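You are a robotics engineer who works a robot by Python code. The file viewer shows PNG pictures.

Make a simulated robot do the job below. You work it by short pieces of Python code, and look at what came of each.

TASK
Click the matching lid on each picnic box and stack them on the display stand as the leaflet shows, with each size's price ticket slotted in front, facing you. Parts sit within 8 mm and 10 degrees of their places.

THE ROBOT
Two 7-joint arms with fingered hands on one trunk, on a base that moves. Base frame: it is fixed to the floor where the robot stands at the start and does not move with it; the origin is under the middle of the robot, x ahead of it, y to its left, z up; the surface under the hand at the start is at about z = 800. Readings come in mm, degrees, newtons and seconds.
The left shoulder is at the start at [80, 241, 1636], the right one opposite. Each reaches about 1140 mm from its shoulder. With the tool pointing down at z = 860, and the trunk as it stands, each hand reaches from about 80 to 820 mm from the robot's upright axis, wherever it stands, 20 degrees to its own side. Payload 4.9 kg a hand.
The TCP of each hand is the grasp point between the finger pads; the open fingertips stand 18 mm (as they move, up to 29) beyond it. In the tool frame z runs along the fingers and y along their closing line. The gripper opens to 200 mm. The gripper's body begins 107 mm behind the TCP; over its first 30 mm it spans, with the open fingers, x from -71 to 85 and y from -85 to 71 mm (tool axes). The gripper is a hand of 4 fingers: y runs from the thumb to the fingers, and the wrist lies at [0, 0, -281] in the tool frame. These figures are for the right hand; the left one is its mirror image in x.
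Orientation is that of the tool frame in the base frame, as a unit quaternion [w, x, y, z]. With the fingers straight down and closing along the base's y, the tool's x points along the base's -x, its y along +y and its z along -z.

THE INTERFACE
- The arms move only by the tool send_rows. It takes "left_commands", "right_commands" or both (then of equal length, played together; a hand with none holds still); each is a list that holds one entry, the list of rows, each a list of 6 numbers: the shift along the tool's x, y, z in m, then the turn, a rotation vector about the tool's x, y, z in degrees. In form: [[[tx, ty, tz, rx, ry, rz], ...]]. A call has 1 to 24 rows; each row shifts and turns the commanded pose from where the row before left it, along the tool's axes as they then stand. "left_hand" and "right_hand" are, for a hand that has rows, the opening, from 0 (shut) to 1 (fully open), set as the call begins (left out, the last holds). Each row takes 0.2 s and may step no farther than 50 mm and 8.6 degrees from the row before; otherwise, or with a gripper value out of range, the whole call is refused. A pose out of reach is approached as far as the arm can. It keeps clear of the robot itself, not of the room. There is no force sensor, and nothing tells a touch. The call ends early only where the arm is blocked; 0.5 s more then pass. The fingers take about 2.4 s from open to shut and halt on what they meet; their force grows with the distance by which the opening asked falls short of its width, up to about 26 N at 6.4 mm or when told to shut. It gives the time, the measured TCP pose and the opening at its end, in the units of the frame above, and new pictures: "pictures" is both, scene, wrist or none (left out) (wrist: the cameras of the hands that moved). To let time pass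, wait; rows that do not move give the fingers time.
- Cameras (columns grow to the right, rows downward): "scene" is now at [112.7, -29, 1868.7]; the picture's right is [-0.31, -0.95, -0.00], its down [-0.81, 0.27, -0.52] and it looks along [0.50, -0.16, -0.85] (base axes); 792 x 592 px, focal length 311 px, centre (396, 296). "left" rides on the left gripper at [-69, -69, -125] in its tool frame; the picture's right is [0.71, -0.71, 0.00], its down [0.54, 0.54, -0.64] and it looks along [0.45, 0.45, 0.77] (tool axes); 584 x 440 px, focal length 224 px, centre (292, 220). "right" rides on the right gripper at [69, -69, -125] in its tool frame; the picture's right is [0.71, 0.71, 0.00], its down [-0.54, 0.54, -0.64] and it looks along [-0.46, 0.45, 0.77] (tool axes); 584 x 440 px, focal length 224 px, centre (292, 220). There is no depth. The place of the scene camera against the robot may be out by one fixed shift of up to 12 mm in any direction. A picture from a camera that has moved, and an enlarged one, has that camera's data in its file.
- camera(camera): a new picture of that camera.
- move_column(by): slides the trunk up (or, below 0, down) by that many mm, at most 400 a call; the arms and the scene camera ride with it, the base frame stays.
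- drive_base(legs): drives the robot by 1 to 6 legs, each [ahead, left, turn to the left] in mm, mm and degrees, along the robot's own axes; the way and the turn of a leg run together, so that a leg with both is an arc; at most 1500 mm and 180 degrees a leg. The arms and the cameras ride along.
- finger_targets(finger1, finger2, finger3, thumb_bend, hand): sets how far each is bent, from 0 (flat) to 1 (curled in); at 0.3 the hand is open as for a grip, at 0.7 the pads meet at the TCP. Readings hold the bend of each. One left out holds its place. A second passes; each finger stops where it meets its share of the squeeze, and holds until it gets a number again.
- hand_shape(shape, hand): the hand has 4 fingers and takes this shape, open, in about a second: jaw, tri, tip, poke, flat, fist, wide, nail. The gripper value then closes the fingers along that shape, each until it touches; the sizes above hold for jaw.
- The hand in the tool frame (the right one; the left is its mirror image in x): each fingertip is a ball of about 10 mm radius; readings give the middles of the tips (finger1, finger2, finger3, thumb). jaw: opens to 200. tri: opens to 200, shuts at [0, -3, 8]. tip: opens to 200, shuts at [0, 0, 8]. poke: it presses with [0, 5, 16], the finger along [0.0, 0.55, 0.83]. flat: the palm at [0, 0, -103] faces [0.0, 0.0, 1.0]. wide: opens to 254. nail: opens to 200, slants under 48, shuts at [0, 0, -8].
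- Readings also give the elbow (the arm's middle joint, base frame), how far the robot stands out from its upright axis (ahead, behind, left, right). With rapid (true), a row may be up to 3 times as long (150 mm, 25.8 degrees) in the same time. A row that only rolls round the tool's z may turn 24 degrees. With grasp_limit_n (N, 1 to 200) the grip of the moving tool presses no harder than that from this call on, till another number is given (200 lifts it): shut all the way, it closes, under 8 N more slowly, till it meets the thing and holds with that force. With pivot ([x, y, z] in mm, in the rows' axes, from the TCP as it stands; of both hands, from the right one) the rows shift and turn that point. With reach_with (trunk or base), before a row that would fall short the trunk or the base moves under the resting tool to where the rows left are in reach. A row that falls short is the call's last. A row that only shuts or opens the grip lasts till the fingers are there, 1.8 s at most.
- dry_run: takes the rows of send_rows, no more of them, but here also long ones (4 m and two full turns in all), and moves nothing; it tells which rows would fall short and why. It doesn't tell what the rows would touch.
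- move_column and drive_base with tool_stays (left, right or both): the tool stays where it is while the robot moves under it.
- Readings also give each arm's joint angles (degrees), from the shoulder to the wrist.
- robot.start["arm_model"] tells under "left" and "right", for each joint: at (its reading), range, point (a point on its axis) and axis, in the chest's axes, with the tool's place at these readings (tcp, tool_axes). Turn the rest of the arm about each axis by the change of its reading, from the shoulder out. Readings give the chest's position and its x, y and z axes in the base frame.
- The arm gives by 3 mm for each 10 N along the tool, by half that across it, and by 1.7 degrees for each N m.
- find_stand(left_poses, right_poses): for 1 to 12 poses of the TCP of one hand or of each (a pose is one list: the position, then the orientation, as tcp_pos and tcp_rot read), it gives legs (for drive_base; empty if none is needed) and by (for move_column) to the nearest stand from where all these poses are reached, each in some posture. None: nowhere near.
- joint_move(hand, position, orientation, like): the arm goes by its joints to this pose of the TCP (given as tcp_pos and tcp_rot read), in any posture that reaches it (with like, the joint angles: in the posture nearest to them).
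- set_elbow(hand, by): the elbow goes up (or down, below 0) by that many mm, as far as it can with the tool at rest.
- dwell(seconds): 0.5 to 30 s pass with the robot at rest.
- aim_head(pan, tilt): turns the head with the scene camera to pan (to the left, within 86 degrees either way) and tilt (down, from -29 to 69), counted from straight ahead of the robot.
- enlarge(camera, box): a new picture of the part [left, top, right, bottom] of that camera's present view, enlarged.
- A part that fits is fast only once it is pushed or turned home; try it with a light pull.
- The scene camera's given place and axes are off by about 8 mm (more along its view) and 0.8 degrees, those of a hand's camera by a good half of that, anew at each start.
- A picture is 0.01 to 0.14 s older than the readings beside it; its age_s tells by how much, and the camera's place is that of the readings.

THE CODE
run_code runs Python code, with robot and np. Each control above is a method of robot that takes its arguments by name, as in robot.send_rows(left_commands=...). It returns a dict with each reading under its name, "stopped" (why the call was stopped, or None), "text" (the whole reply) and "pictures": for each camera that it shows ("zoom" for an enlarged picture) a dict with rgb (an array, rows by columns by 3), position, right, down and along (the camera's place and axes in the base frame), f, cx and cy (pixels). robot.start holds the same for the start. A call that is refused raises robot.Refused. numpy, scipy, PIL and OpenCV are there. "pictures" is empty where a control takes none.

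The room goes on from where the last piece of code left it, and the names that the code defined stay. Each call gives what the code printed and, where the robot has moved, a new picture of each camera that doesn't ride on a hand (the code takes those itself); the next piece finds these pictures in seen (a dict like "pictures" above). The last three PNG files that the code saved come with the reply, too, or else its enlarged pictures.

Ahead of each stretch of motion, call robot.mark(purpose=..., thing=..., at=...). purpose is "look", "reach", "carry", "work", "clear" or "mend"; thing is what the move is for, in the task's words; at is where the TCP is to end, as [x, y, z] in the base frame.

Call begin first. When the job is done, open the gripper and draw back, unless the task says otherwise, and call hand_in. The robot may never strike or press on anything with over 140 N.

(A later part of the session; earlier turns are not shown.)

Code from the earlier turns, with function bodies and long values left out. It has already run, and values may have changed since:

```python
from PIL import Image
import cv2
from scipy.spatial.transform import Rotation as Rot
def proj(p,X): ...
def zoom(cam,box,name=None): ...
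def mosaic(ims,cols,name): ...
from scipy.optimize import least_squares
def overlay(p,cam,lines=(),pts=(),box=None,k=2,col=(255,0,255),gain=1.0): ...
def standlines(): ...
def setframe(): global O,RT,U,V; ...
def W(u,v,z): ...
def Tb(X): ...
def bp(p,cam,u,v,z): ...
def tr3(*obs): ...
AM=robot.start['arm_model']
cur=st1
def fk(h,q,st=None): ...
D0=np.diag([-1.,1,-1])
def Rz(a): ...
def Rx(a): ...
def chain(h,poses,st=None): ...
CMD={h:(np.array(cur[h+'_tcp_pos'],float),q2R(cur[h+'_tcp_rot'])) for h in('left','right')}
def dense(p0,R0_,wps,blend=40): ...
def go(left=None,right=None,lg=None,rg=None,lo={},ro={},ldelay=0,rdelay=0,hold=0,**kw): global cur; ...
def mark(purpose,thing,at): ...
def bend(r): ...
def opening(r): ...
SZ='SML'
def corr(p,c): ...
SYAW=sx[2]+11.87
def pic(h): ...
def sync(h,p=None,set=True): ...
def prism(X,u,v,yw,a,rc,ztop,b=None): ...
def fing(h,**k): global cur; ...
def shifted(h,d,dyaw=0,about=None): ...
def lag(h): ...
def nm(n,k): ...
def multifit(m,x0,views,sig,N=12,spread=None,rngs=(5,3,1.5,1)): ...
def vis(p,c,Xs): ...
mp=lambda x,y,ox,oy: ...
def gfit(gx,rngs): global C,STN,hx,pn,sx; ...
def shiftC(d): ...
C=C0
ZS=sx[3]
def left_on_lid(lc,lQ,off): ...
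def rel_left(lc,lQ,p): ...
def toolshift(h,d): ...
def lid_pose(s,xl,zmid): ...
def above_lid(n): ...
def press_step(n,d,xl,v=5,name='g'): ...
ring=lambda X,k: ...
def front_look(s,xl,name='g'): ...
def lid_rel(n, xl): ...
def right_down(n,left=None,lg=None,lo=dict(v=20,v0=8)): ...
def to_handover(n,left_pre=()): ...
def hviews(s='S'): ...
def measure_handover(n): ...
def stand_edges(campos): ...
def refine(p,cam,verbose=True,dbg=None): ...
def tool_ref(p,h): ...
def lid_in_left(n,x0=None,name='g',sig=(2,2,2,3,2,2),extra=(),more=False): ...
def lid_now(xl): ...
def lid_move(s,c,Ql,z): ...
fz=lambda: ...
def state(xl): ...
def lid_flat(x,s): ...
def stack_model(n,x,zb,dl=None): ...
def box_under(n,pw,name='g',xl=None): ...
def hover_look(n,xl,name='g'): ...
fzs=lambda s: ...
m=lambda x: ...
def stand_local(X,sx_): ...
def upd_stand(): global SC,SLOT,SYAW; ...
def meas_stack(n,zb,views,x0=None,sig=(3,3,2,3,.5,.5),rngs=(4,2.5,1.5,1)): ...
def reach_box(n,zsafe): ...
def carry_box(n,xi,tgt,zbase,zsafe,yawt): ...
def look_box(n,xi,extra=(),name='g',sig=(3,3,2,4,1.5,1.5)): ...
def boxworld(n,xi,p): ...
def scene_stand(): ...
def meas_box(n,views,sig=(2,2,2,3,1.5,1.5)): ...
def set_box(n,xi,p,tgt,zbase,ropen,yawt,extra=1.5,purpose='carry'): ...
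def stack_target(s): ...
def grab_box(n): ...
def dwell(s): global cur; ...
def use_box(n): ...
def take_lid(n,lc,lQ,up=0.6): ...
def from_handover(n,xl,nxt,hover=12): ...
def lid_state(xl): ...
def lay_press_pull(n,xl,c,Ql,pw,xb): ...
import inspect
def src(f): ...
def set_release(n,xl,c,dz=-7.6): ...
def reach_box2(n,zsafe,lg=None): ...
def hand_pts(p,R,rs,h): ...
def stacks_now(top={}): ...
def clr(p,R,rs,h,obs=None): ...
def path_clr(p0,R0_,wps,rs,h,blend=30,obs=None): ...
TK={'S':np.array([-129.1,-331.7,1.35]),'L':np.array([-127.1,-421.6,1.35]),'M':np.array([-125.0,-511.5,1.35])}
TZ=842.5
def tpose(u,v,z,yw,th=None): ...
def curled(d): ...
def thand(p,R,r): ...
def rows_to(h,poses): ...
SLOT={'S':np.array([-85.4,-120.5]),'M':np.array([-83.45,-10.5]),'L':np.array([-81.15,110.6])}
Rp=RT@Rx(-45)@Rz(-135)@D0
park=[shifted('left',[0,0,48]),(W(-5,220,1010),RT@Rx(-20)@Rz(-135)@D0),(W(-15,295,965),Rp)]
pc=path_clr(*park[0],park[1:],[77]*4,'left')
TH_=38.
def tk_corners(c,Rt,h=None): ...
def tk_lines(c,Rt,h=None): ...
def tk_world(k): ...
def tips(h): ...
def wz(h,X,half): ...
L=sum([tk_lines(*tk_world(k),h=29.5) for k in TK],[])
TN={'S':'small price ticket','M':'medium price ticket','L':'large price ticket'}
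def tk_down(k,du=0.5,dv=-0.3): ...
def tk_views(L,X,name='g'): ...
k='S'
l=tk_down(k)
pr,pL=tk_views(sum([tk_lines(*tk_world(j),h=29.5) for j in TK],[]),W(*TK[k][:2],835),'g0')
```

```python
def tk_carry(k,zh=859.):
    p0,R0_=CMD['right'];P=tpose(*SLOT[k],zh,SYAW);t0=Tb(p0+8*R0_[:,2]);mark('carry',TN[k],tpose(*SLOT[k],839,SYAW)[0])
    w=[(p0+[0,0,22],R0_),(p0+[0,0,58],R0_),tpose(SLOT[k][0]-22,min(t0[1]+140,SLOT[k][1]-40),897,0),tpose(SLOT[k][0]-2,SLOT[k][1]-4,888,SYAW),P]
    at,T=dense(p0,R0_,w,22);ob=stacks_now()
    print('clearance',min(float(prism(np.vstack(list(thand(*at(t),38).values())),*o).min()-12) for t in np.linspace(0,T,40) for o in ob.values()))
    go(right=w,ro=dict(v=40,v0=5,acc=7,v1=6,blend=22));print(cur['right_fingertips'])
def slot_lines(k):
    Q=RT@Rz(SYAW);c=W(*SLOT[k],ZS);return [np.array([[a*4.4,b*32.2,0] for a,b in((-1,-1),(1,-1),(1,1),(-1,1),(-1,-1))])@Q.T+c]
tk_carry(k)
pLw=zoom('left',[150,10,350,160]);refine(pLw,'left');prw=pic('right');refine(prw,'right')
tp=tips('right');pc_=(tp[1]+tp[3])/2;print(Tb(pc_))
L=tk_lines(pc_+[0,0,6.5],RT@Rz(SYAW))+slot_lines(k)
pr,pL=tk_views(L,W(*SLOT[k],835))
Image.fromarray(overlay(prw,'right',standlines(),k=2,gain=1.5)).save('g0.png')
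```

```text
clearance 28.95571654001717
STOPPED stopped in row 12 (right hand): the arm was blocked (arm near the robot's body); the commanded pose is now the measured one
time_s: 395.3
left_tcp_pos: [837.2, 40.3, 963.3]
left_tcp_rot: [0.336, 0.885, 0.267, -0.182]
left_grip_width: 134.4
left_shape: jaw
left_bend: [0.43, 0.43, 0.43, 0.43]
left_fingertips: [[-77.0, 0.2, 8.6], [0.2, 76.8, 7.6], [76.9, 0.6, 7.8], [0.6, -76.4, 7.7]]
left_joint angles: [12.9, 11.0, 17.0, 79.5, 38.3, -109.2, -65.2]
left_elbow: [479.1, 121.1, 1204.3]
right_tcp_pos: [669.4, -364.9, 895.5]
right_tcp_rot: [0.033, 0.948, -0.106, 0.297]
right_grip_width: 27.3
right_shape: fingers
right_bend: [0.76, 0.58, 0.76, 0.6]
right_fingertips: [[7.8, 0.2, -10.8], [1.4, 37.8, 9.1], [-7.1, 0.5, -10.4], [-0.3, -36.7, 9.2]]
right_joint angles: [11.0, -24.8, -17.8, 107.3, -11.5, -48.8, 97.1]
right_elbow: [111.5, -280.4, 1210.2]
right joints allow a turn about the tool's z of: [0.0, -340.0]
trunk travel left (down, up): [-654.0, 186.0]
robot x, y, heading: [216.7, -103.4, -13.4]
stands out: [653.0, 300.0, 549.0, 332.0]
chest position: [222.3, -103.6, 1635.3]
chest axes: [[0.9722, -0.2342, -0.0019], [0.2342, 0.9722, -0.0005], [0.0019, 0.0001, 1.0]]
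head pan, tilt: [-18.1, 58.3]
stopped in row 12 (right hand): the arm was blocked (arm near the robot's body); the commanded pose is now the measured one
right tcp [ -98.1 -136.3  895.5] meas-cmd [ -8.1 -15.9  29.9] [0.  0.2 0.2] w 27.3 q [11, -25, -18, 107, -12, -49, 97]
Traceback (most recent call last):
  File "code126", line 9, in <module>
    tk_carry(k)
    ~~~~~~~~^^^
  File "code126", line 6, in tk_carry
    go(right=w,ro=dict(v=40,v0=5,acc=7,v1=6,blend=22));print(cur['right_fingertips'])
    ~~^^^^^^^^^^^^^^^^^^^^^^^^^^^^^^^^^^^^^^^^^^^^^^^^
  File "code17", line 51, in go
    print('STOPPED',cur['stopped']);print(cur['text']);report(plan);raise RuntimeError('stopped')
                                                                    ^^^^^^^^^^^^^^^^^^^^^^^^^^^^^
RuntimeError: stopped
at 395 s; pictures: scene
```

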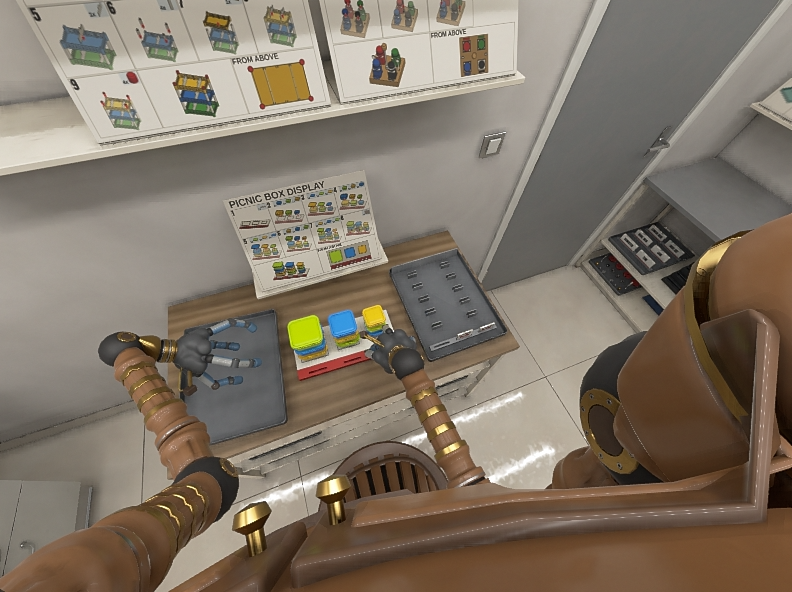

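```python
sync('right') if 'h' in inspect.signature(sync).parameters else sync()
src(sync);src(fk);print(AM['right']['range']);print(AM['left']['range'])
def family(h,p,R,q0,st=None,js=2,vals=range(-100,41,15)):
    lo,hi=np.array(AM[h]['range']).T;lo=lo.copy();hi=hi.copy();lo[6]-=90;hi[6]+=90
    for val in vals:
        def f(q):
            a,b,_=fk(h,q,st);return np.r_[a-p,np.degrees(Rot.from_matrix(b@R.T).as_rotvec())*5,(q[js]-val)*5,(q-q0)*.01]
        s=least_squares(f,np.clip(q0,lo+.1,hi-.1),bounds=(lo,hi));el=Tb(fk(h,s.x,st)[2][3])
        print('  ',np.round(s.x),round(np.linalg.norm(s.fun[:6]),1),'elbow',np.round(el))
q0=np.array(cur['right_joint angles']);print('robot',Tb(np.array([216.7,-103.4,0])),'elbow now',Tb(np.array(cur['right_elbow'])))
for j in SZ:
    print(j);family('right',*tpose(*SLOT[j],850,SYAW),q0)
pr=pic('right');Image.fromarray(overlay(pr,'right',standlines(),k=2,gain=1.5)).save('g0.png')
```

```text
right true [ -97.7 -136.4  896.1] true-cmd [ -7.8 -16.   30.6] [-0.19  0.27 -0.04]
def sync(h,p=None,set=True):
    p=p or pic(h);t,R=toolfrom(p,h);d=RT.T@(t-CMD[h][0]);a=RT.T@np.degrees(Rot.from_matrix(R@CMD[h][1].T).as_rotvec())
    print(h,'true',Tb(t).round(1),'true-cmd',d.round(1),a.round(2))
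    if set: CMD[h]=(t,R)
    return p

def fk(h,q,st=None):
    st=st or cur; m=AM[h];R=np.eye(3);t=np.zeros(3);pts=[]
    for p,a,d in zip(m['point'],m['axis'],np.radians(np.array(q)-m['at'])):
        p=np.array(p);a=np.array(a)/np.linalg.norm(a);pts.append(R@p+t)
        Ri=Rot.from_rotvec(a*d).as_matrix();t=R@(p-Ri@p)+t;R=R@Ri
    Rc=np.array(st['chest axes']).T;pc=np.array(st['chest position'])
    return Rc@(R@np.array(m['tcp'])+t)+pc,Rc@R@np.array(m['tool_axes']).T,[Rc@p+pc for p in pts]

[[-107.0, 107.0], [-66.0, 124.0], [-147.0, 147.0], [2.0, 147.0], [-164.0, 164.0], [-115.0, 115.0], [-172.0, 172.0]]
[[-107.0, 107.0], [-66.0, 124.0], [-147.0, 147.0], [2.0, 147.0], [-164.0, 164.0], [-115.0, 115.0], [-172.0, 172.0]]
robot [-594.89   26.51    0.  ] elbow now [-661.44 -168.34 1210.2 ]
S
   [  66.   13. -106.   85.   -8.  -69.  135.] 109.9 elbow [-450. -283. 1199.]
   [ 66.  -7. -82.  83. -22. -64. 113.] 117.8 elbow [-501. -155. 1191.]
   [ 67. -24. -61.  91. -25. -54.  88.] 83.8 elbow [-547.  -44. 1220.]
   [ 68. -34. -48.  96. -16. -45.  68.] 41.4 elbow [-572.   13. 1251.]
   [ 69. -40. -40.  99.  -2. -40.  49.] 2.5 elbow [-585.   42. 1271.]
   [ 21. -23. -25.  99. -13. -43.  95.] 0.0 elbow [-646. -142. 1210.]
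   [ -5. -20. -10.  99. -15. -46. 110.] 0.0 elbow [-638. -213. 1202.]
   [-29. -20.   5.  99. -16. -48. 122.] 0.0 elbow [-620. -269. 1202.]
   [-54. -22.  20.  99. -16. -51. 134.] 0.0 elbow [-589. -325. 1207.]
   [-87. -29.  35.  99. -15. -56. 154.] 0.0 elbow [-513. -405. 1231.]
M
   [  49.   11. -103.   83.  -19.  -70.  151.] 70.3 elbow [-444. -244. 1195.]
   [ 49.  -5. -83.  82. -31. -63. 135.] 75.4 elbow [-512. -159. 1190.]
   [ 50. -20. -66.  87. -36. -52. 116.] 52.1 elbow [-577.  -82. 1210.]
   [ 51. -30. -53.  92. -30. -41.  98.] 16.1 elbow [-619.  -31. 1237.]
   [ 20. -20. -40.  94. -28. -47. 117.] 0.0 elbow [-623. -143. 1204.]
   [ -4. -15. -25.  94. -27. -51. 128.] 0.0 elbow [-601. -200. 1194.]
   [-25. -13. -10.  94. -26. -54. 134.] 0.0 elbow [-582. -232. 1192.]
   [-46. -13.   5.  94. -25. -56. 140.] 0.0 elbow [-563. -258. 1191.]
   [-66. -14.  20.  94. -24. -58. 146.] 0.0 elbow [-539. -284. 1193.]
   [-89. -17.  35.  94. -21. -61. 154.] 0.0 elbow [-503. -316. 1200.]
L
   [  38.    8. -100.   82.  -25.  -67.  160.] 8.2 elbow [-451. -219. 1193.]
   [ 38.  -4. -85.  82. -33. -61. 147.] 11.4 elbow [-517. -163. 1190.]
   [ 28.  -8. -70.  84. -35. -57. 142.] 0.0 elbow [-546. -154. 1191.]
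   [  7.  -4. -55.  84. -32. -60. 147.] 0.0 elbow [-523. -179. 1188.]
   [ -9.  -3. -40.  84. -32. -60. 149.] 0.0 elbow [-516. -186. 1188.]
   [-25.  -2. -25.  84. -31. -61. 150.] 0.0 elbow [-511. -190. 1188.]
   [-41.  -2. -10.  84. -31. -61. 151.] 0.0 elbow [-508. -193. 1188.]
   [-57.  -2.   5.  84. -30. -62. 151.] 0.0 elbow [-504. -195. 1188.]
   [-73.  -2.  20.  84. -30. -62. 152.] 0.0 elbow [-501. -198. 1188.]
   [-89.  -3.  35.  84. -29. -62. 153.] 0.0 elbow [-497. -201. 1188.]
at 395 s; pictures: g0.png
```

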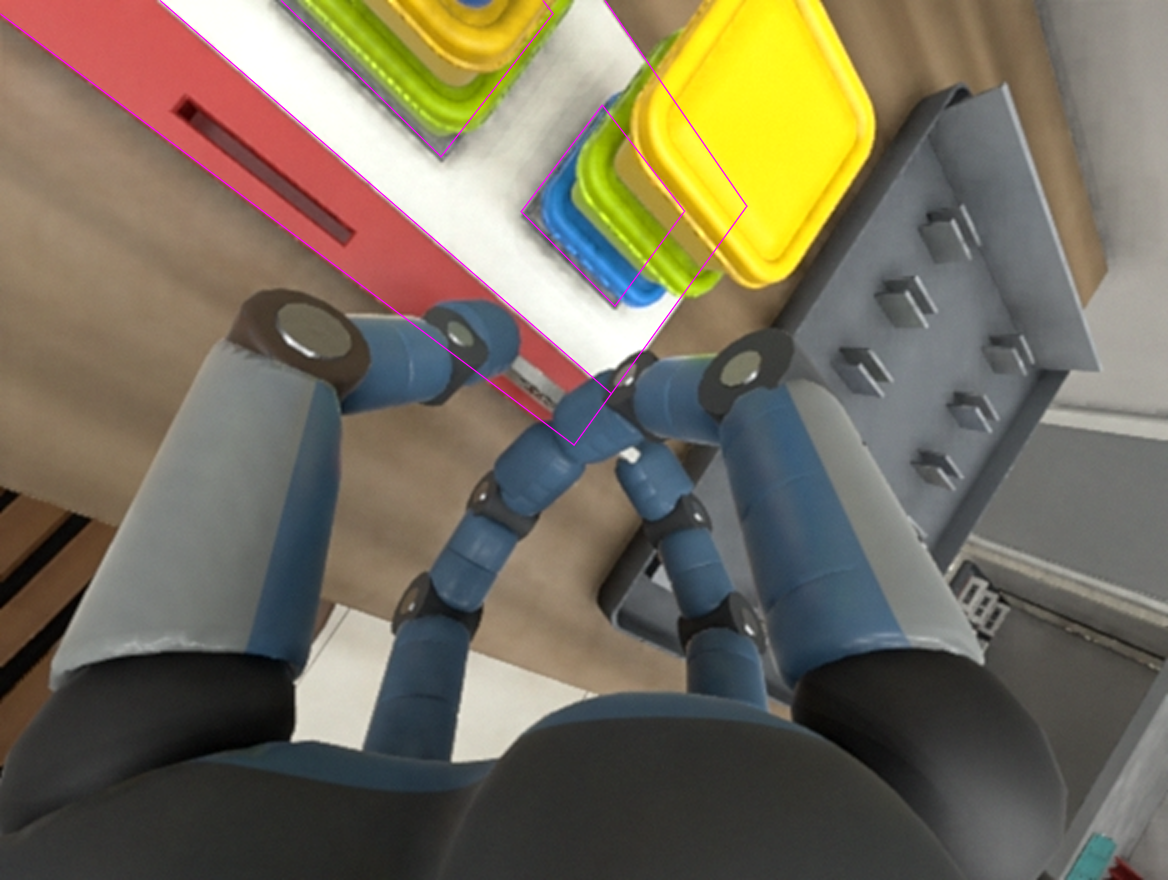

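```python
def fam2(h,p,R,q0,evs,st=None):
    lo,hi=np.array(AM[h]['range']).T;q=np.array(q0,float);out=[]
    for ev in evs:
        def f(x):
            a,b,pts=fk(h,x,st);return np.r_[a-p,np.degrees(Rot.from_matrix(b@R.T).as_rotvec())*5,(Tb(pts[3])[1]-ev)*.5,(x-q)*.01]
        s=least_squares(f,np.clip(q,lo+.1,hi-.1),bounds=(lo,hi));q=s.x;el=Tb(fk(h,s.x,st)[2][3]);out.append(q)
        print('  ',np.round(s.x),round(np.linalg.norm(s.fun[:6]),1),'elbow',np.round(el))
    return out
print('shoulder',Tb(fk('right',q0)[2][1]))
print('here');fam2('right',*CMD['right'],q0,[-170,-220,-270,-320,-370,-420])
for j in 'ML':
    print(j);fam2('right',*tpose(*SLOT[j],850,SYAW),q0,[-170,-220,-270,-320,-370])
for seq in ([tpose(*SLOT['S'],859,SYAW),tpose(*SLOT['S'],838,SYAW)],[tpose(*SLOT['M'],880,SYAW),tpose(*SLOT['M'],838,SYAW)],[tpose(*SLOT['L'],880,SYAW),tpose(*SLOT['L'],838,SYAW)]):
    print(robot.dry_run(right_commands=rows_to('right',seq))['text'])
```

```text
shoulder [-521.87 -212.01 1636.18]
here
   [ 11. -24. -17. 107. -11. -49.  97.] 0.0 elbow [-662. -170. 1212.]
   [ -7. -23.  -7. 107. -13. -51. 107.] 0.0 elbow [-655. -220. 1207.]
   [-26. -22.   4. 107. -13. -53. 117.] 0.0 elbow [-641. -270. 1207.]
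   [-45. -24.  16. 107. -14. -55. 127.] 0.0 elbow [-618. -320. 1211.]
   [-64. -27.  26. 107. -14. -57. 137.] 0.0 elbow [-585. -370. 1221.]
   [-82. -32.  33. 107. -13. -59. 150.] 0.0 elbow [-535. -420. 1238.]
M
   [ 10. -17. -34.  94. -28. -49. 122.] 0.0 elbow [-614. -170. 1199.]
   [-17. -14. -16.  94. -27. -53. 132.] 0.0 elbow [-589. -220. 1192.]
   [-55. -13.  12.  94. -24. -57. 142.] 0.0 elbow [-553. -270. 1192.]
   [-92. -18.  37.  94. -21. -61. 155.] 0.0 elbow [-497. -320. 1201.]
   [-107.  -24.   43.   95.  -18.  -63.  164.] 6.1 elbow [-453. -354. 1216.]
L
   [ 18.  -5. -64.  84. -33. -59. 146.] 0.0 elbow [-532. -170. 1189.]
   [-107.   -4.   51.   84.  -28.  -63.  155.] 3.2 elbow [-488. -214. 1188.]
   [-107.   -8.   48.   87.  -26.  -63.  157.] 15.4 elbow [-483. -237. 1190.]
   [-107.  -11.   46.   89.  -24.  -62.  159.] 27.2 elbow [-478. -258. 1192.]
   [-107.  -13.   45.   91.  -23.  -61.  160.] 38.8 elbow [-473. -279. 1195.]
every row is in reach
right fingertips at the last pose, as now bent (base frame): [[681.0, -351.0, 857.0], [679.0, -390.0, 837.0], [669.0, -349.0, 849.0], [694.0, -317.0, 836.0]]
every row is in reach
right fingertips at the last pose, as now bent (base frame): [[705.0, -244.0, 857.0], [703.0, -283.0, 837.0], [694.0, -242.0, 849.0], [719.0, -209.0, 836.0]]
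every row is in reach
right fingertips at the last pose, as now bent (base frame): [[731.0, -126.0, 857.0], [730.0, -164.0, 837.0], [720.0, -123.0, 849.0], [745.0, -91.0, 836.0]]
at 395 s; pictures: scene
```

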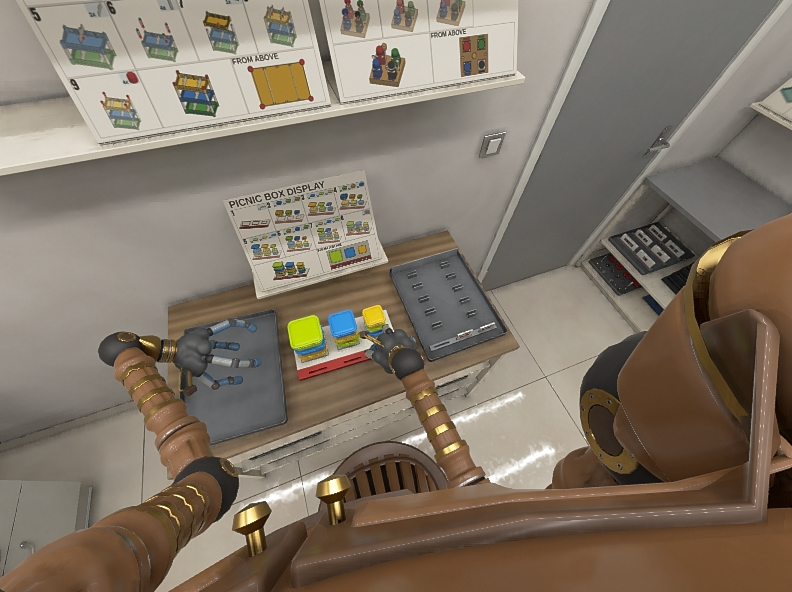

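```python
st2=dict(cur);Rc=np.array(cur['chest axes']).T;st2['chest position']=np.array(cur['chest position'])+Rc@[-150,30,0]
ax=Tb(np.array([216.7,-103.4,0])+Rc@[-150,30,0]);print(ax)
chain('left',[('stay',*CMD['left'])],st2)
chain('right',[('stay',*CMD['right']),('S',*tpose(*SLOT['S'],838,SYAW)),('tL',*tpose(*TK['L'][:2],836,1.35)),('L',*tpose(*SLOT['L'],838,SYAW)),('tM',*tpose(*TK['M'][:2],836,1.35)),('M',*tpose(*SLOT['M'],838,SYAW))],st2)
```

```text
[-743.95   60.88    0.27]
left stay [ 11.  32.  14.  48.  34. -97. -67.] 0.0 0.0 elbow [-391.  359. 1278.]
right stay [ 12.  -5. -18.  92.  -6. -53.  97.] 0.0 0.0 elbow [-667. -166. 1188.]
right S [ 11.  -2. -20.  82.  -7. -45. 102.] 0.0 0.0 elbow [-647. -170. 1188.]
right tL [ 29.   1.   3.  78.  24. -52.  45.] 0.0 0.0 elbow [-626. -207. 1191.]
right L [ -9.  12. -35.  67. -21. -53. 144.] 0.0 0.0 elbow [-549. -138. 1206.]
right tM [ 33.   9.   9.  68.  28. -55.  33.] 0.0 0.0 elbow [-581. -248. 1202.]
right M [  1.   2. -27.  77. -17. -48. 123.] 0.0 0.0 elbow [-615. -163. 1191.]
at 395 s; pictures: none, as the robot has not moved
```

```python
mark('mend',TN[k],CMD['right'][0])
cur=robot.drive_base(legs=[[-150,30,0]],tool_stays='both');print(cur['text'])
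sync('right');sync('left')
pLw=zoom('left',[150,10,350,160]);refine(pLw,'left');prw=pic('right');refine(prw,'right')
mosaic([overlay(pLw,'left',standlines()+sum([slot_lines(j) for j in SZ],[]),k=1.6),overlay(prw,'right',standlines()+sum([slot_lines(j) for j in SZ],[]),k=1.6,gain=1.3)],2,'g')
```

```text
time_s: 399.0
left_tcp_pos: [839.6, 37.4, 963.6]
left_tcp_rot: [0.336, 0.885, 0.265, -0.183]
left_grip_width: 134.4
left_shape: jaw
left_bend: [0.43, 0.43, 0.43, 0.43]
left_fingertips: [[-77.0, 0.2, 8.6], [0.2, 76.8, 7.6], [76.9, 0.6, 7.8], [0.6, -76.4, 7.7]]
left_joint angles: [11.5, 30.7, 14.1, 50.8, 34.6, -97.5, -66.2]
left_elbow: [478.4, 176.7, 1273.3]
right_tcp_pos: [671.4, -367.7, 895.2]
right_tcp_rot: [0.035, 0.948, -0.107, 0.297]
right_grip_width: 27.3
right_shape: fingers
right_bend: [0.76, 0.58, 0.76, 0.6]
right_fingertips: [[7.8, 0.2, -10.8], [1.4, 37.8, 9.1], [-7.1, 0.5, -10.4], [-0.3, -36.7, 9.2]]
right_joint angles: [12.5, -5.8, -18.6, 92.8, -5.8, -52.5, 96.8]
right_elbow: [103.8, -280.8, 1186.8]
trunk travel left (down, up): [-654.0, 186.0]
robot x, y, heading: [82.7, -42.7, -13.7]
stands out: [804.0, 300.0, 519.0, 333.0]
chest position: [87.2, -41.2, 1636.8]
chest axes: [[0.9718, -0.2359, -0.0036], [0.2359, 0.9718, -0.0004], [0.0036, -0.0004, 1.0]]
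head pan, tilt: [-18.1, 58.3]
right true [ -96.4 -137.9  893.9] true-cmd [ 1.4 -1.6 -2.3] [ 0.05 -0.06  0.04]
left true [-14.2 293.4 963.7] true-cmd [ 0.8 -1.6 -1.3] [0.05 0.22 0.25]
refine left shift [ 0.11 -0.21  1.  ] 272 0.23
refine right shift [1.18 0.59 1.08] 135 0.25
at 399 s; pictures: scene, g.png
```

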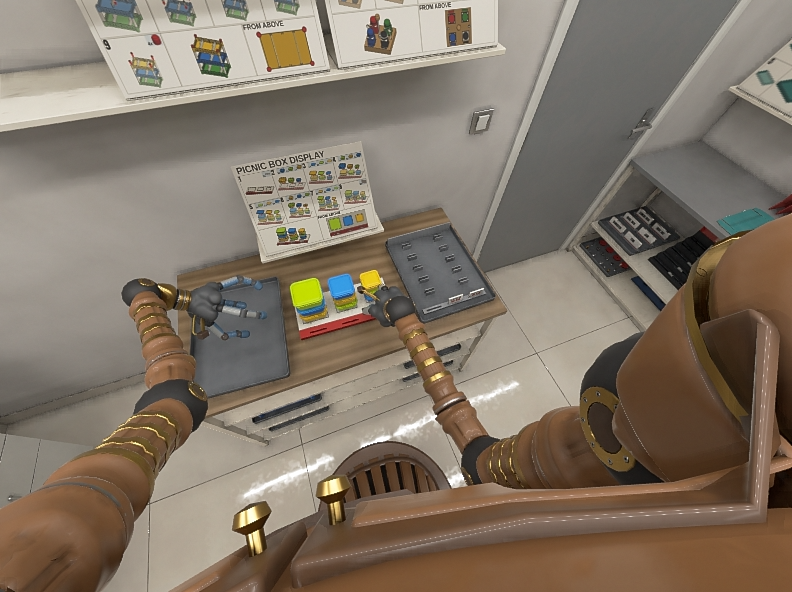

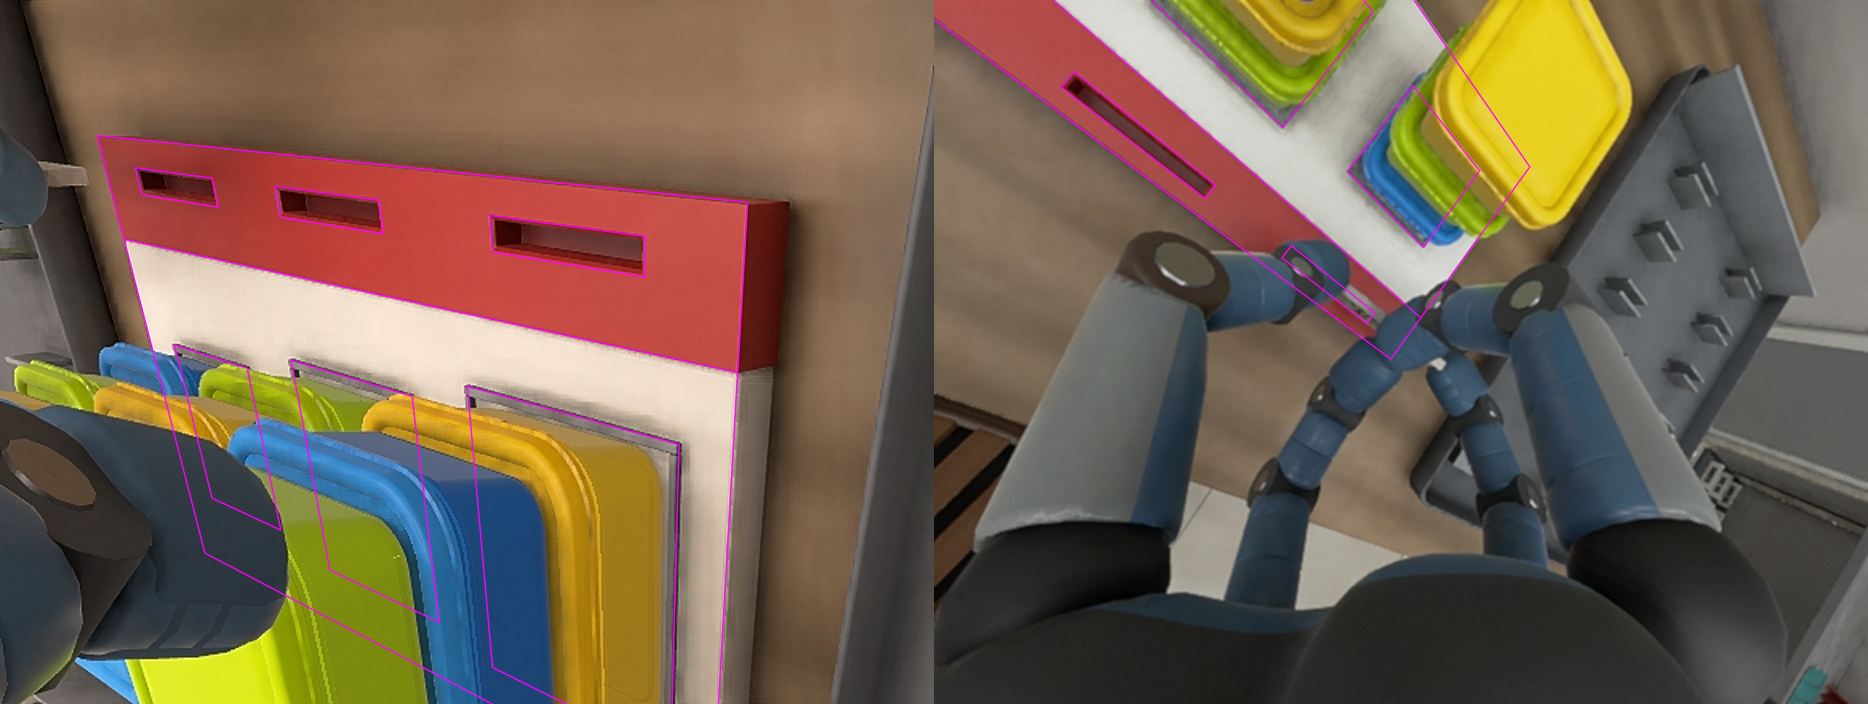

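```python
mark('carry',TN[k],tpose(*SLOT[k],839,SYAW)[0])
go(right=[tpose(SLOT[k][0]-2,SLOT[k][1]-2,874,SYAW),tpose(*SLOT[k],859,SYAW)],ro=dict(v=14,v0=8,v1=5,acc=5,blend=10))
def tk_look(k,x=None,name='g'):
    pLw=zoom('left',[150,10,350,160]);refine(pLw,'left');prw=pic('right');refine(prw,'right')
    tp=tips('right');pc_=(tp[1]+tp[3])/2;print('pinch',Tb(pc_),cur['right_fingertips'])
    L=tk_lines(pc_+[0,0,6.5],RT@Rz(SYAW))+slot_lines(k)
    pr=wz('right',pc_-[0,0,10],42);pL=wz('left',W(*SLOT[k],828),{'S':16,'M':19,'L':26}[k])
    Image.fromarray(overlay(pr,'right',L,k=2,gain=1.5)).save(name+'.png');Image.fromarray(overlay(pL,'left',L,k=2,gain=1.2)).save(name+'0.png')
    return pr,pL,pc_
pr,pL,pc_=tk_look(k)
```

```text
rows 5 t 400.5
right tcp [ -89.8 -121.2  865.8] meas-cmd [ 0.2 -0.8  0.2] [-0.2  0.2 -0. ] w 27.3 q [11, -4, -20, 87, -8, -49, 101]
refine left shift [ 0.16 -0.2   0.83] 273 0.23
refine right shift [0.27 0.97 0.16] 129 0.24
pinch [ -83.28 -120.69  859.75] [[7.8, 0.2, -10.8], [1.4, 37.8, 9.1], [-7.1, 0.5, -10.4], [-0.3, -36.7, 9.2]]
at 400 s; pictures: scene, g.png, g0.png
```

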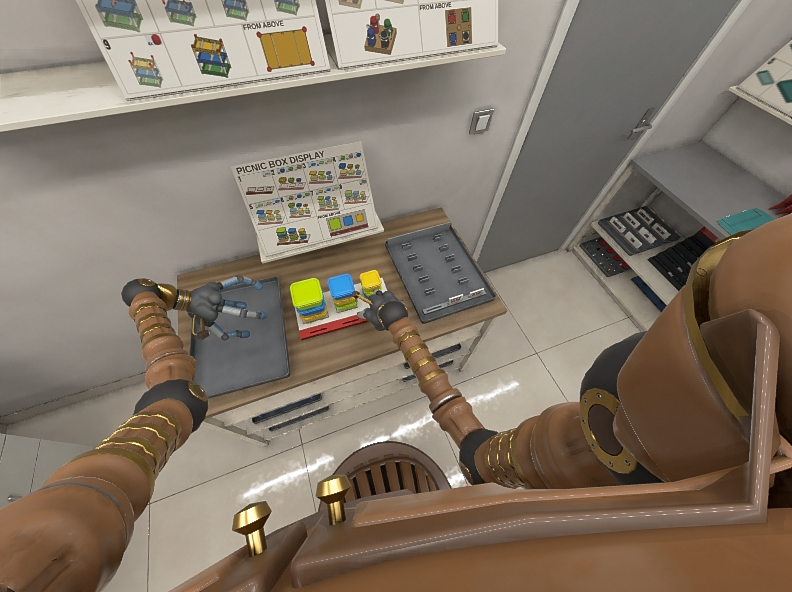

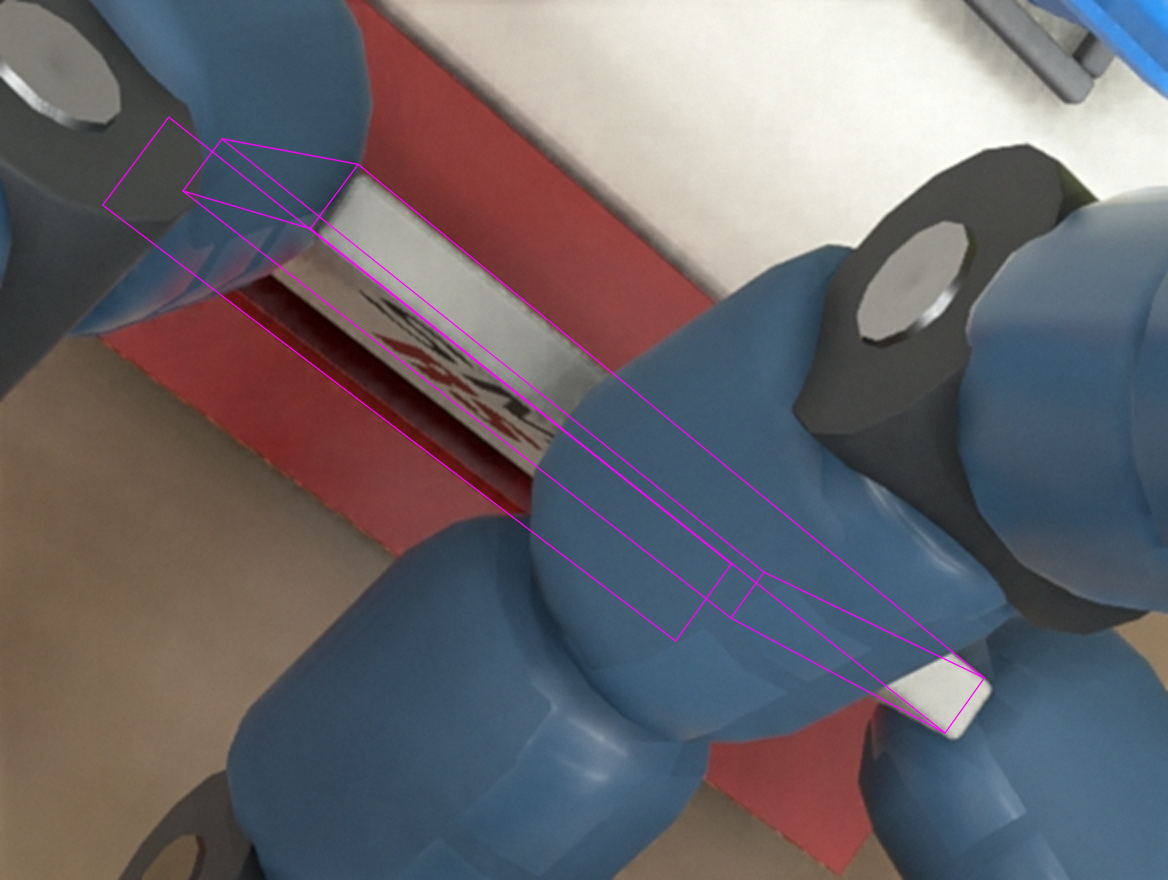

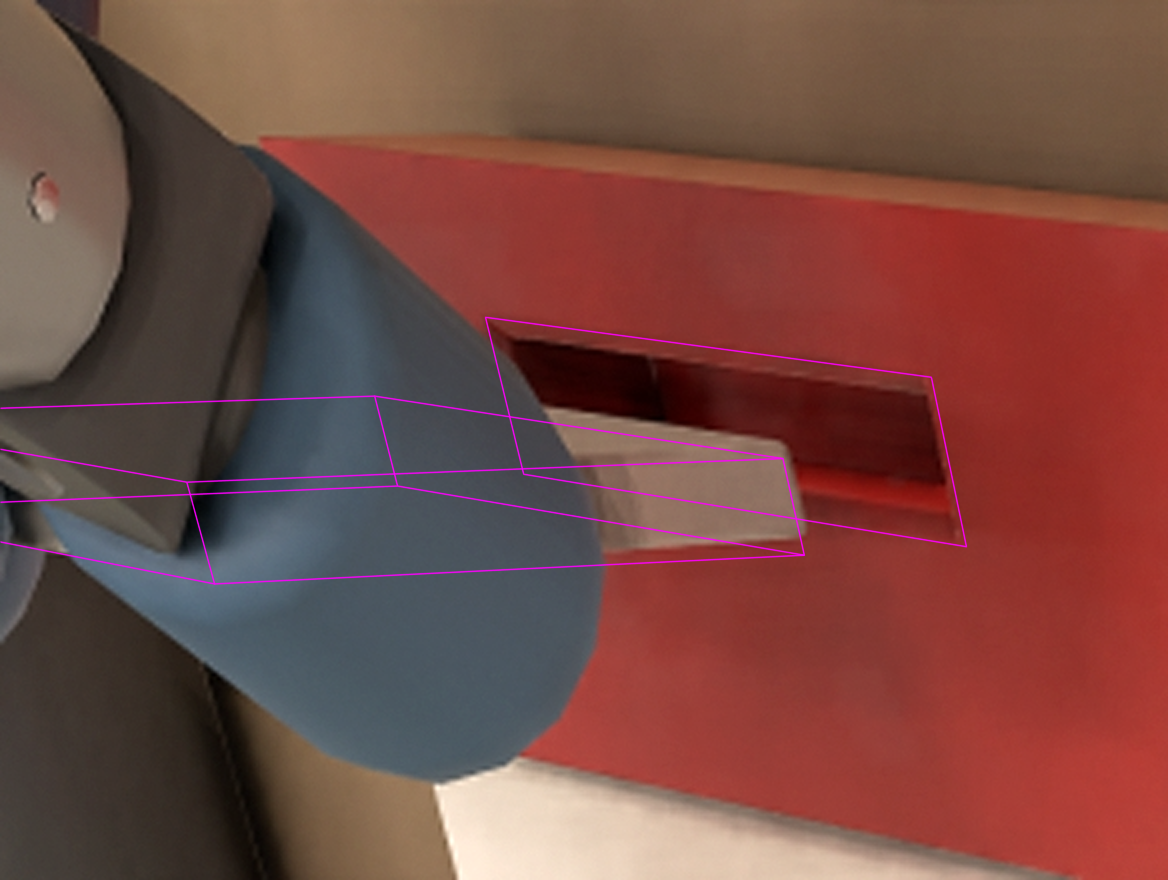

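```python
CMD['right']=tool_ref(pr,'right')
go(right=[shifted('right',[-1.4,1.0,-5]),shifted('right',[-1.4,1.0,-14])],ro=dict(v=4,v0=4,v1=2.5,acc=1,blend=2))
pr,pL,pc_=tk_look(k);print('lag',RT.T@(tool_ref(pr,'right')[0]-CMD['right'][0]))
```

```text
rows 5 t 401.8
right tcp [ -89.8 -119.3  853.4] meas-cmd [ 0.6 -0.3  0.5] [ 0.1  0.1 -0. ] w 27.3 q [11, -4, -20, 85, -8, -47, 102]
refine left shift [ 0.16 -0.14  0.94] 275 0.23
refine right shift [0.07 0.01 0.98] 137 0.12
pinch [ -83.9  -119.78  844.61] [[7.8, 0.2, -10.8], [1.4, 37.8, 9.1], [-7.1, 0.5, -10.4], [-0.3, -36.7, 9.2]]
lag [ 0.78 -0.08 -1.14]
at 402 s; pictures: scene, g.png, g0.png
```

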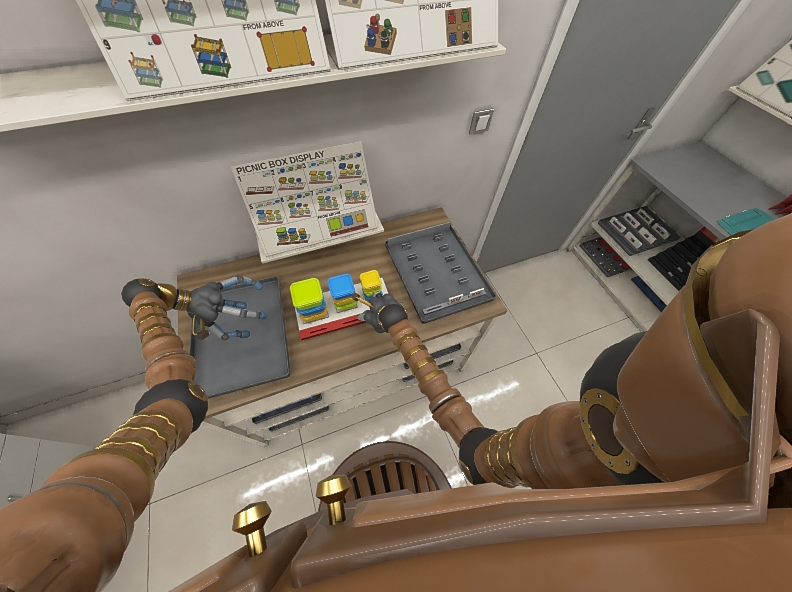

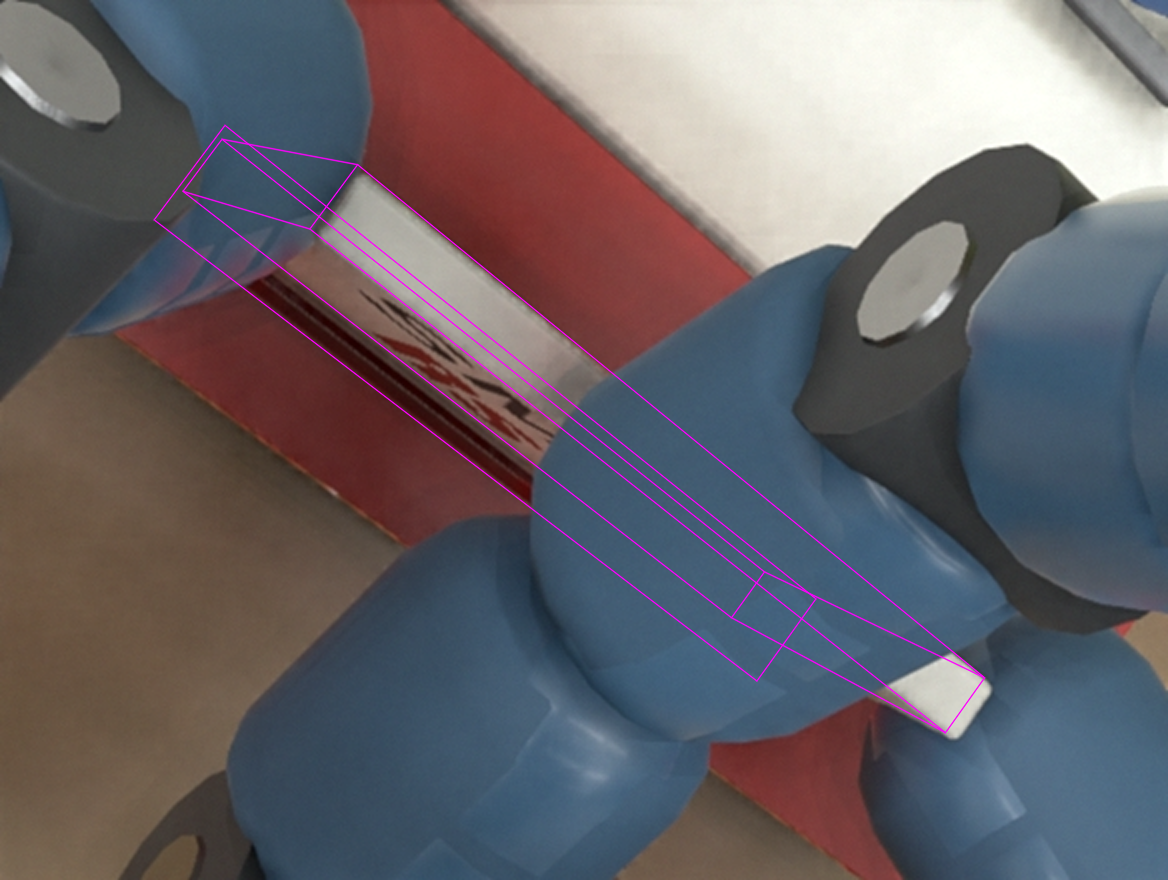

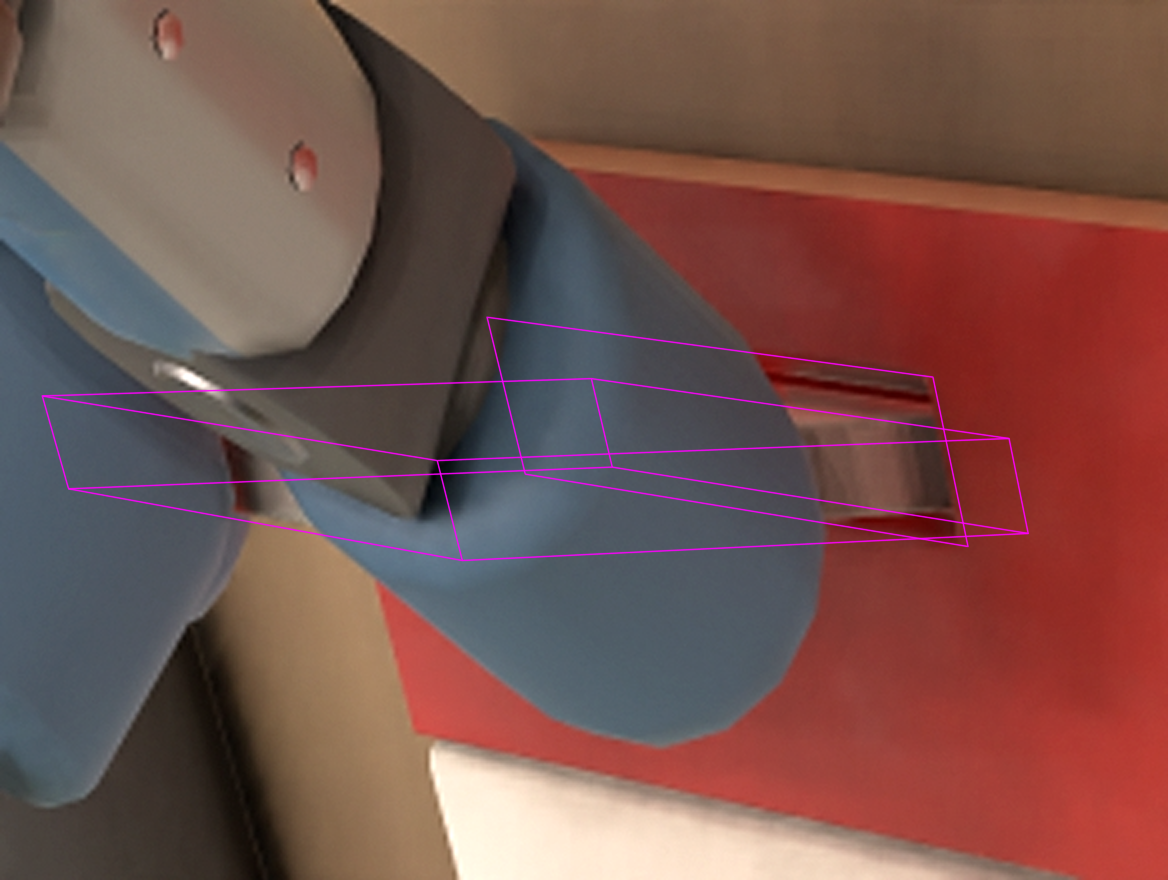

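```python
mark('work',TN[k],shifted('right',[0,0,-8])[0])
go(right=[shifted('right',[0,0,-11.2])],ro=dict(v=3.5,v0=3.5,v1=2,acc=1))
pr,pL,pc_=tk_look(k);l=RT.T@(tool_ref(pr,'right')[0]-CMD['right'][0]);print('lag',l)
```

```text
rows 4 t 403.1
right tcp [ -91.8 -119.2  841.6] meas-cmd [-1.4 -0.2 -0.1] [-0.  -0.  -0.1] w 26.6 q [11, -3, -20, 83, -8, -45, 102]
refine left shift [ 0.17 -0.24  0.91] 273 0.23
refine right shift [0.02 0.85 0.25] 136 0.15
pinch [ -86.95 -119.16  836.8 ] [[7.8, 0.2, -10.8], [-1.2, 37.8, 8.0], [-7.1, 0.5, -10.4], [-0.2, -37.8, 6.0]]
lag [-0.03 -0.05  1.2 ]
at 403 s; pictures: scene, g.png, g0.png
```

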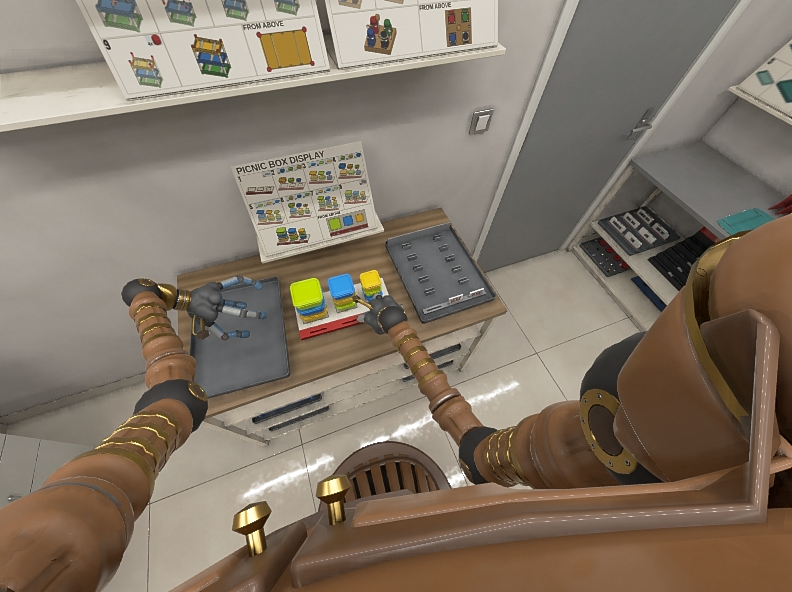

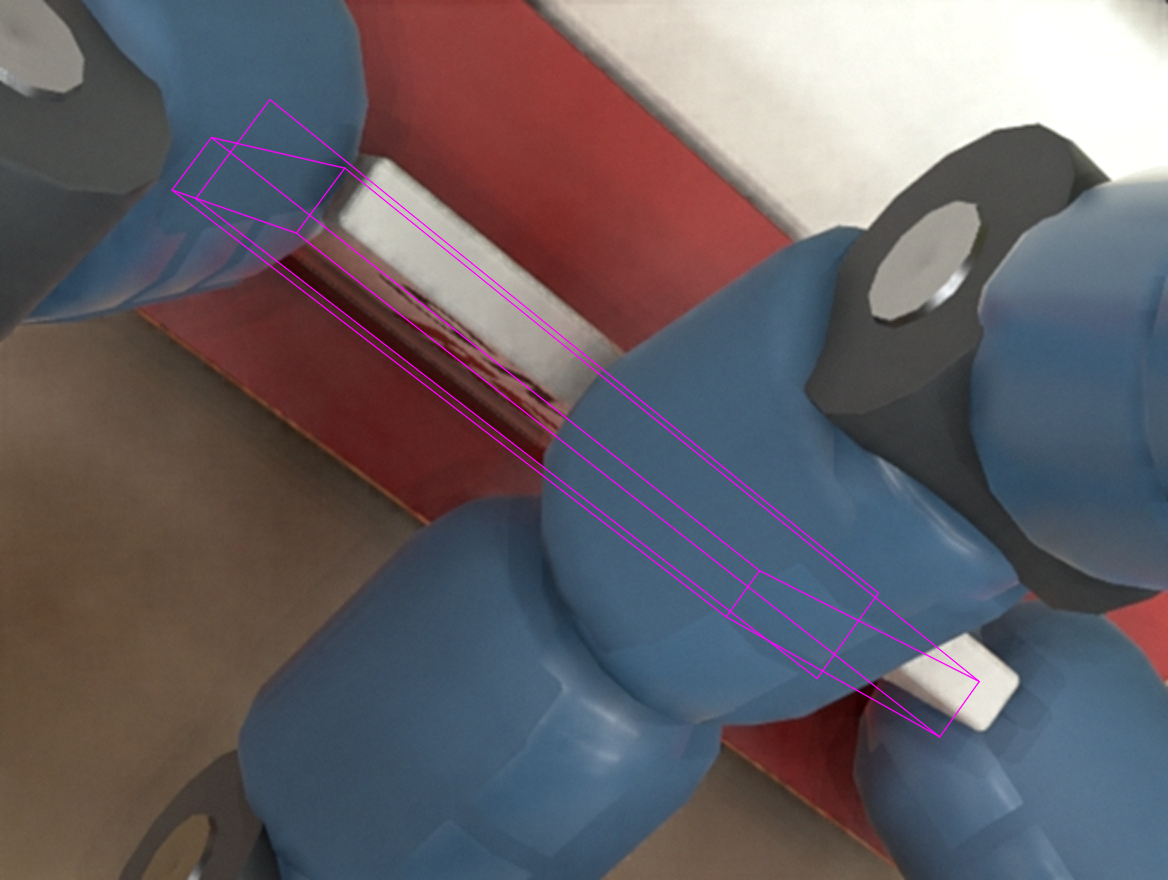

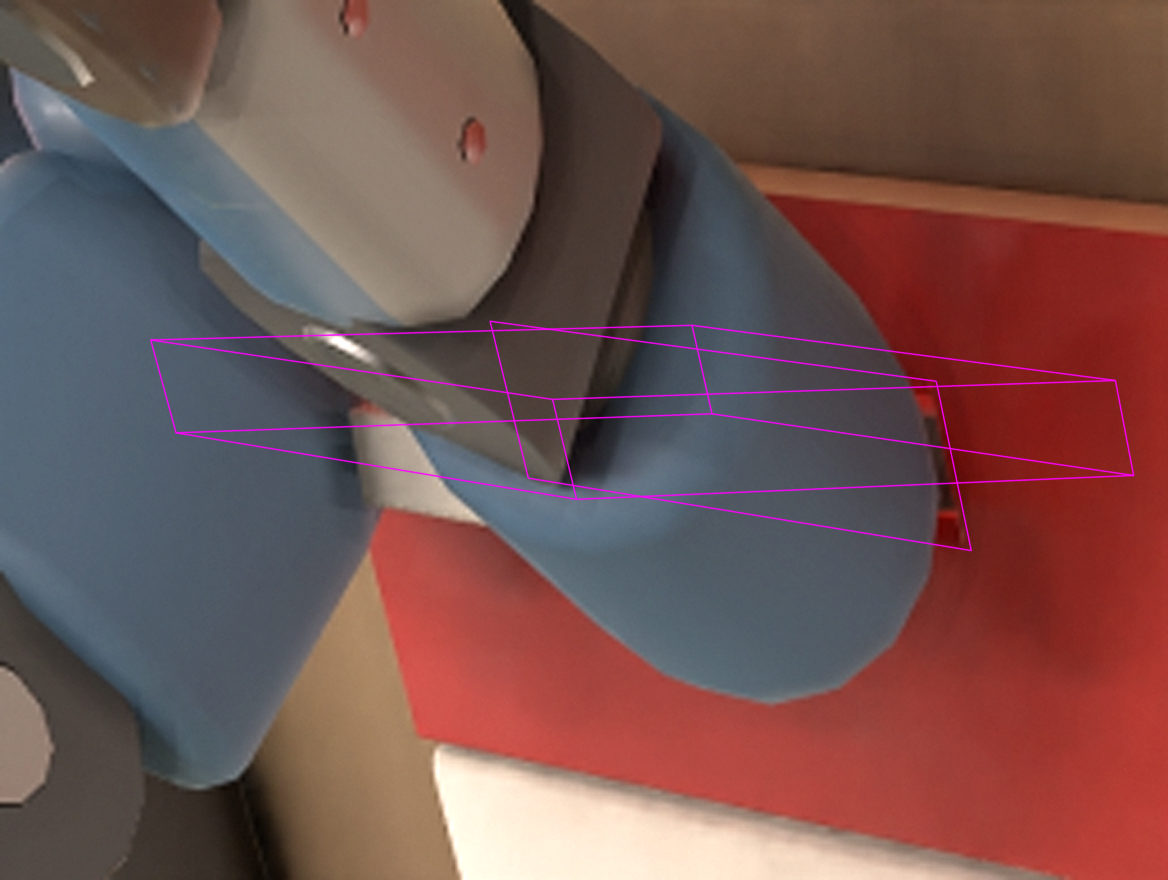

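```python
for a_,b_ in(((1021,680),(364,508)),((985,733),(351,413))):
    X,e=tr3((pr,'right',a_[0]/2,a_[1]/2),(pL,'left',b_[0]/2,b_[1]/2));print(X.round(2),e)
for z in(842,844,846):
    A=bp(pr,'right',1021/2,680/2,z);B=bp(pr,'right',386/2,156/2,z);print(z,A.round(1),B.round(1),np.linalg.norm(A-B).round(1))
```

```text
[ -80.22 -164.64  825.42] [0.6, 0.6]
[ -85.52 -165.47  824.24] [0.5, 0.5]
842 [ -82.9 -153.1  842. ] [-81.6 -91.2 842. ] 61.9
844 [ -83.1 -151.7  844. ] [-81.8 -90.7 844. ] 61.0
846 [ -83.3 -150.3  846. ] [-82.1 -90.1 846. ] 60.2
at 403 s; pictures: none, as the robot has not moved
```

```python
def tk_top(pr,pts):
    # pts: back edge corners (far, near) in the 2x picture; height from the 60 mm width
    f=lambda z:np.linalg.norm(bp(pr,'right',pts[0][0]/2,pts[0][1]/2,z)-bp(pr,'right',pts[1][0]/2,pts[1][1]/2,z))-60.2
    from scipy.optimize import brentq
    z=brentq(f,820,900);return (bp(pr,'right',pts[0][0]/2,pts[0][1]/2,z)+bp(pr,'right',pts[1][0]/2,pts[1][1]/2,z))/2
go(right=[shifted('right',[0.8,-0.4,-4.2])],ro=dict(v=2,v0=2,v1=2,acc=1))
prw=pic('right');refine(prw,'right');l=RT.T@(tool_ref(prw,'right')[0]-CMD['right'][0]);print('lag',l,cur['right_fingertips'])
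i1=zoom('right',[236,160,348,244]);j1=wz('left',W(*SLOT[k],828),16)
go(right=[shifted('right',[-0.8,0,12])],ro=dict(v=4,v0=4,v1=2,acc=1))
prw=pic('right');refine(prw,'right');l=RT.T@(tool_ref(prw,'right')[0]-CMD['right'][0]);print('lag',l,cur['right_fingertips'],'pinch',Tb(tips('right')[[1,3]].mean(0)))
i2=zoom('right',[236,160,348,244]);j2=wz('left',W(*SLOT[k],828),16)
mosaic([overlay(i1,'right',slot_lines(k),k=1.5,gain=1.4),overlay(i2,'right',slot_lines(k),k=1.5,gain=1.4),overlay(j1,'left',[],k=1.5,gain=1.2),overlay(j2,'left',[],k=1.5,gain=1.2)],2,'g')
```

```text
rows 3 t 404.1
right tcp [ -90.3 -120.3  838.4] meas-cmd [-0.8 -0.8  0.9] [-0.  -0.  -0.1] w 28.3 q [11, -3, -20, 82, -8, -45, 102]
refine right shift [0.09 0.24 0.47] 137 0.16
lag [-0.42  0.75  1.86] [[8.1, 0.4, -11.9], [0.9, 38.7, 8.9], [-6.1, 0.1, -13.3], [0.1, -37.4, 7.6]]
rows 4 t 405.1
right tcp [ -91.3 -120.5  849.3] meas-cmd [-0.9 -1.  -0.2] [ 0.  -0.   0.1] w 28.2 q [11, -4, -20, 84, -8, -46, 102]
refine right shift [0.36 1.91 0.21] 136 0.18
lag [ 0.07  0.33 -0.04] [[8.1, 0.4, -11.9], [-0.6, 38.0, 8.6], [-6.1, 0.1, -13.3], [0.6, -37.0, 7.8]] pinch [ -85.61 -119.69  842.77]
at 405 s; pictures: scene, g.png
```

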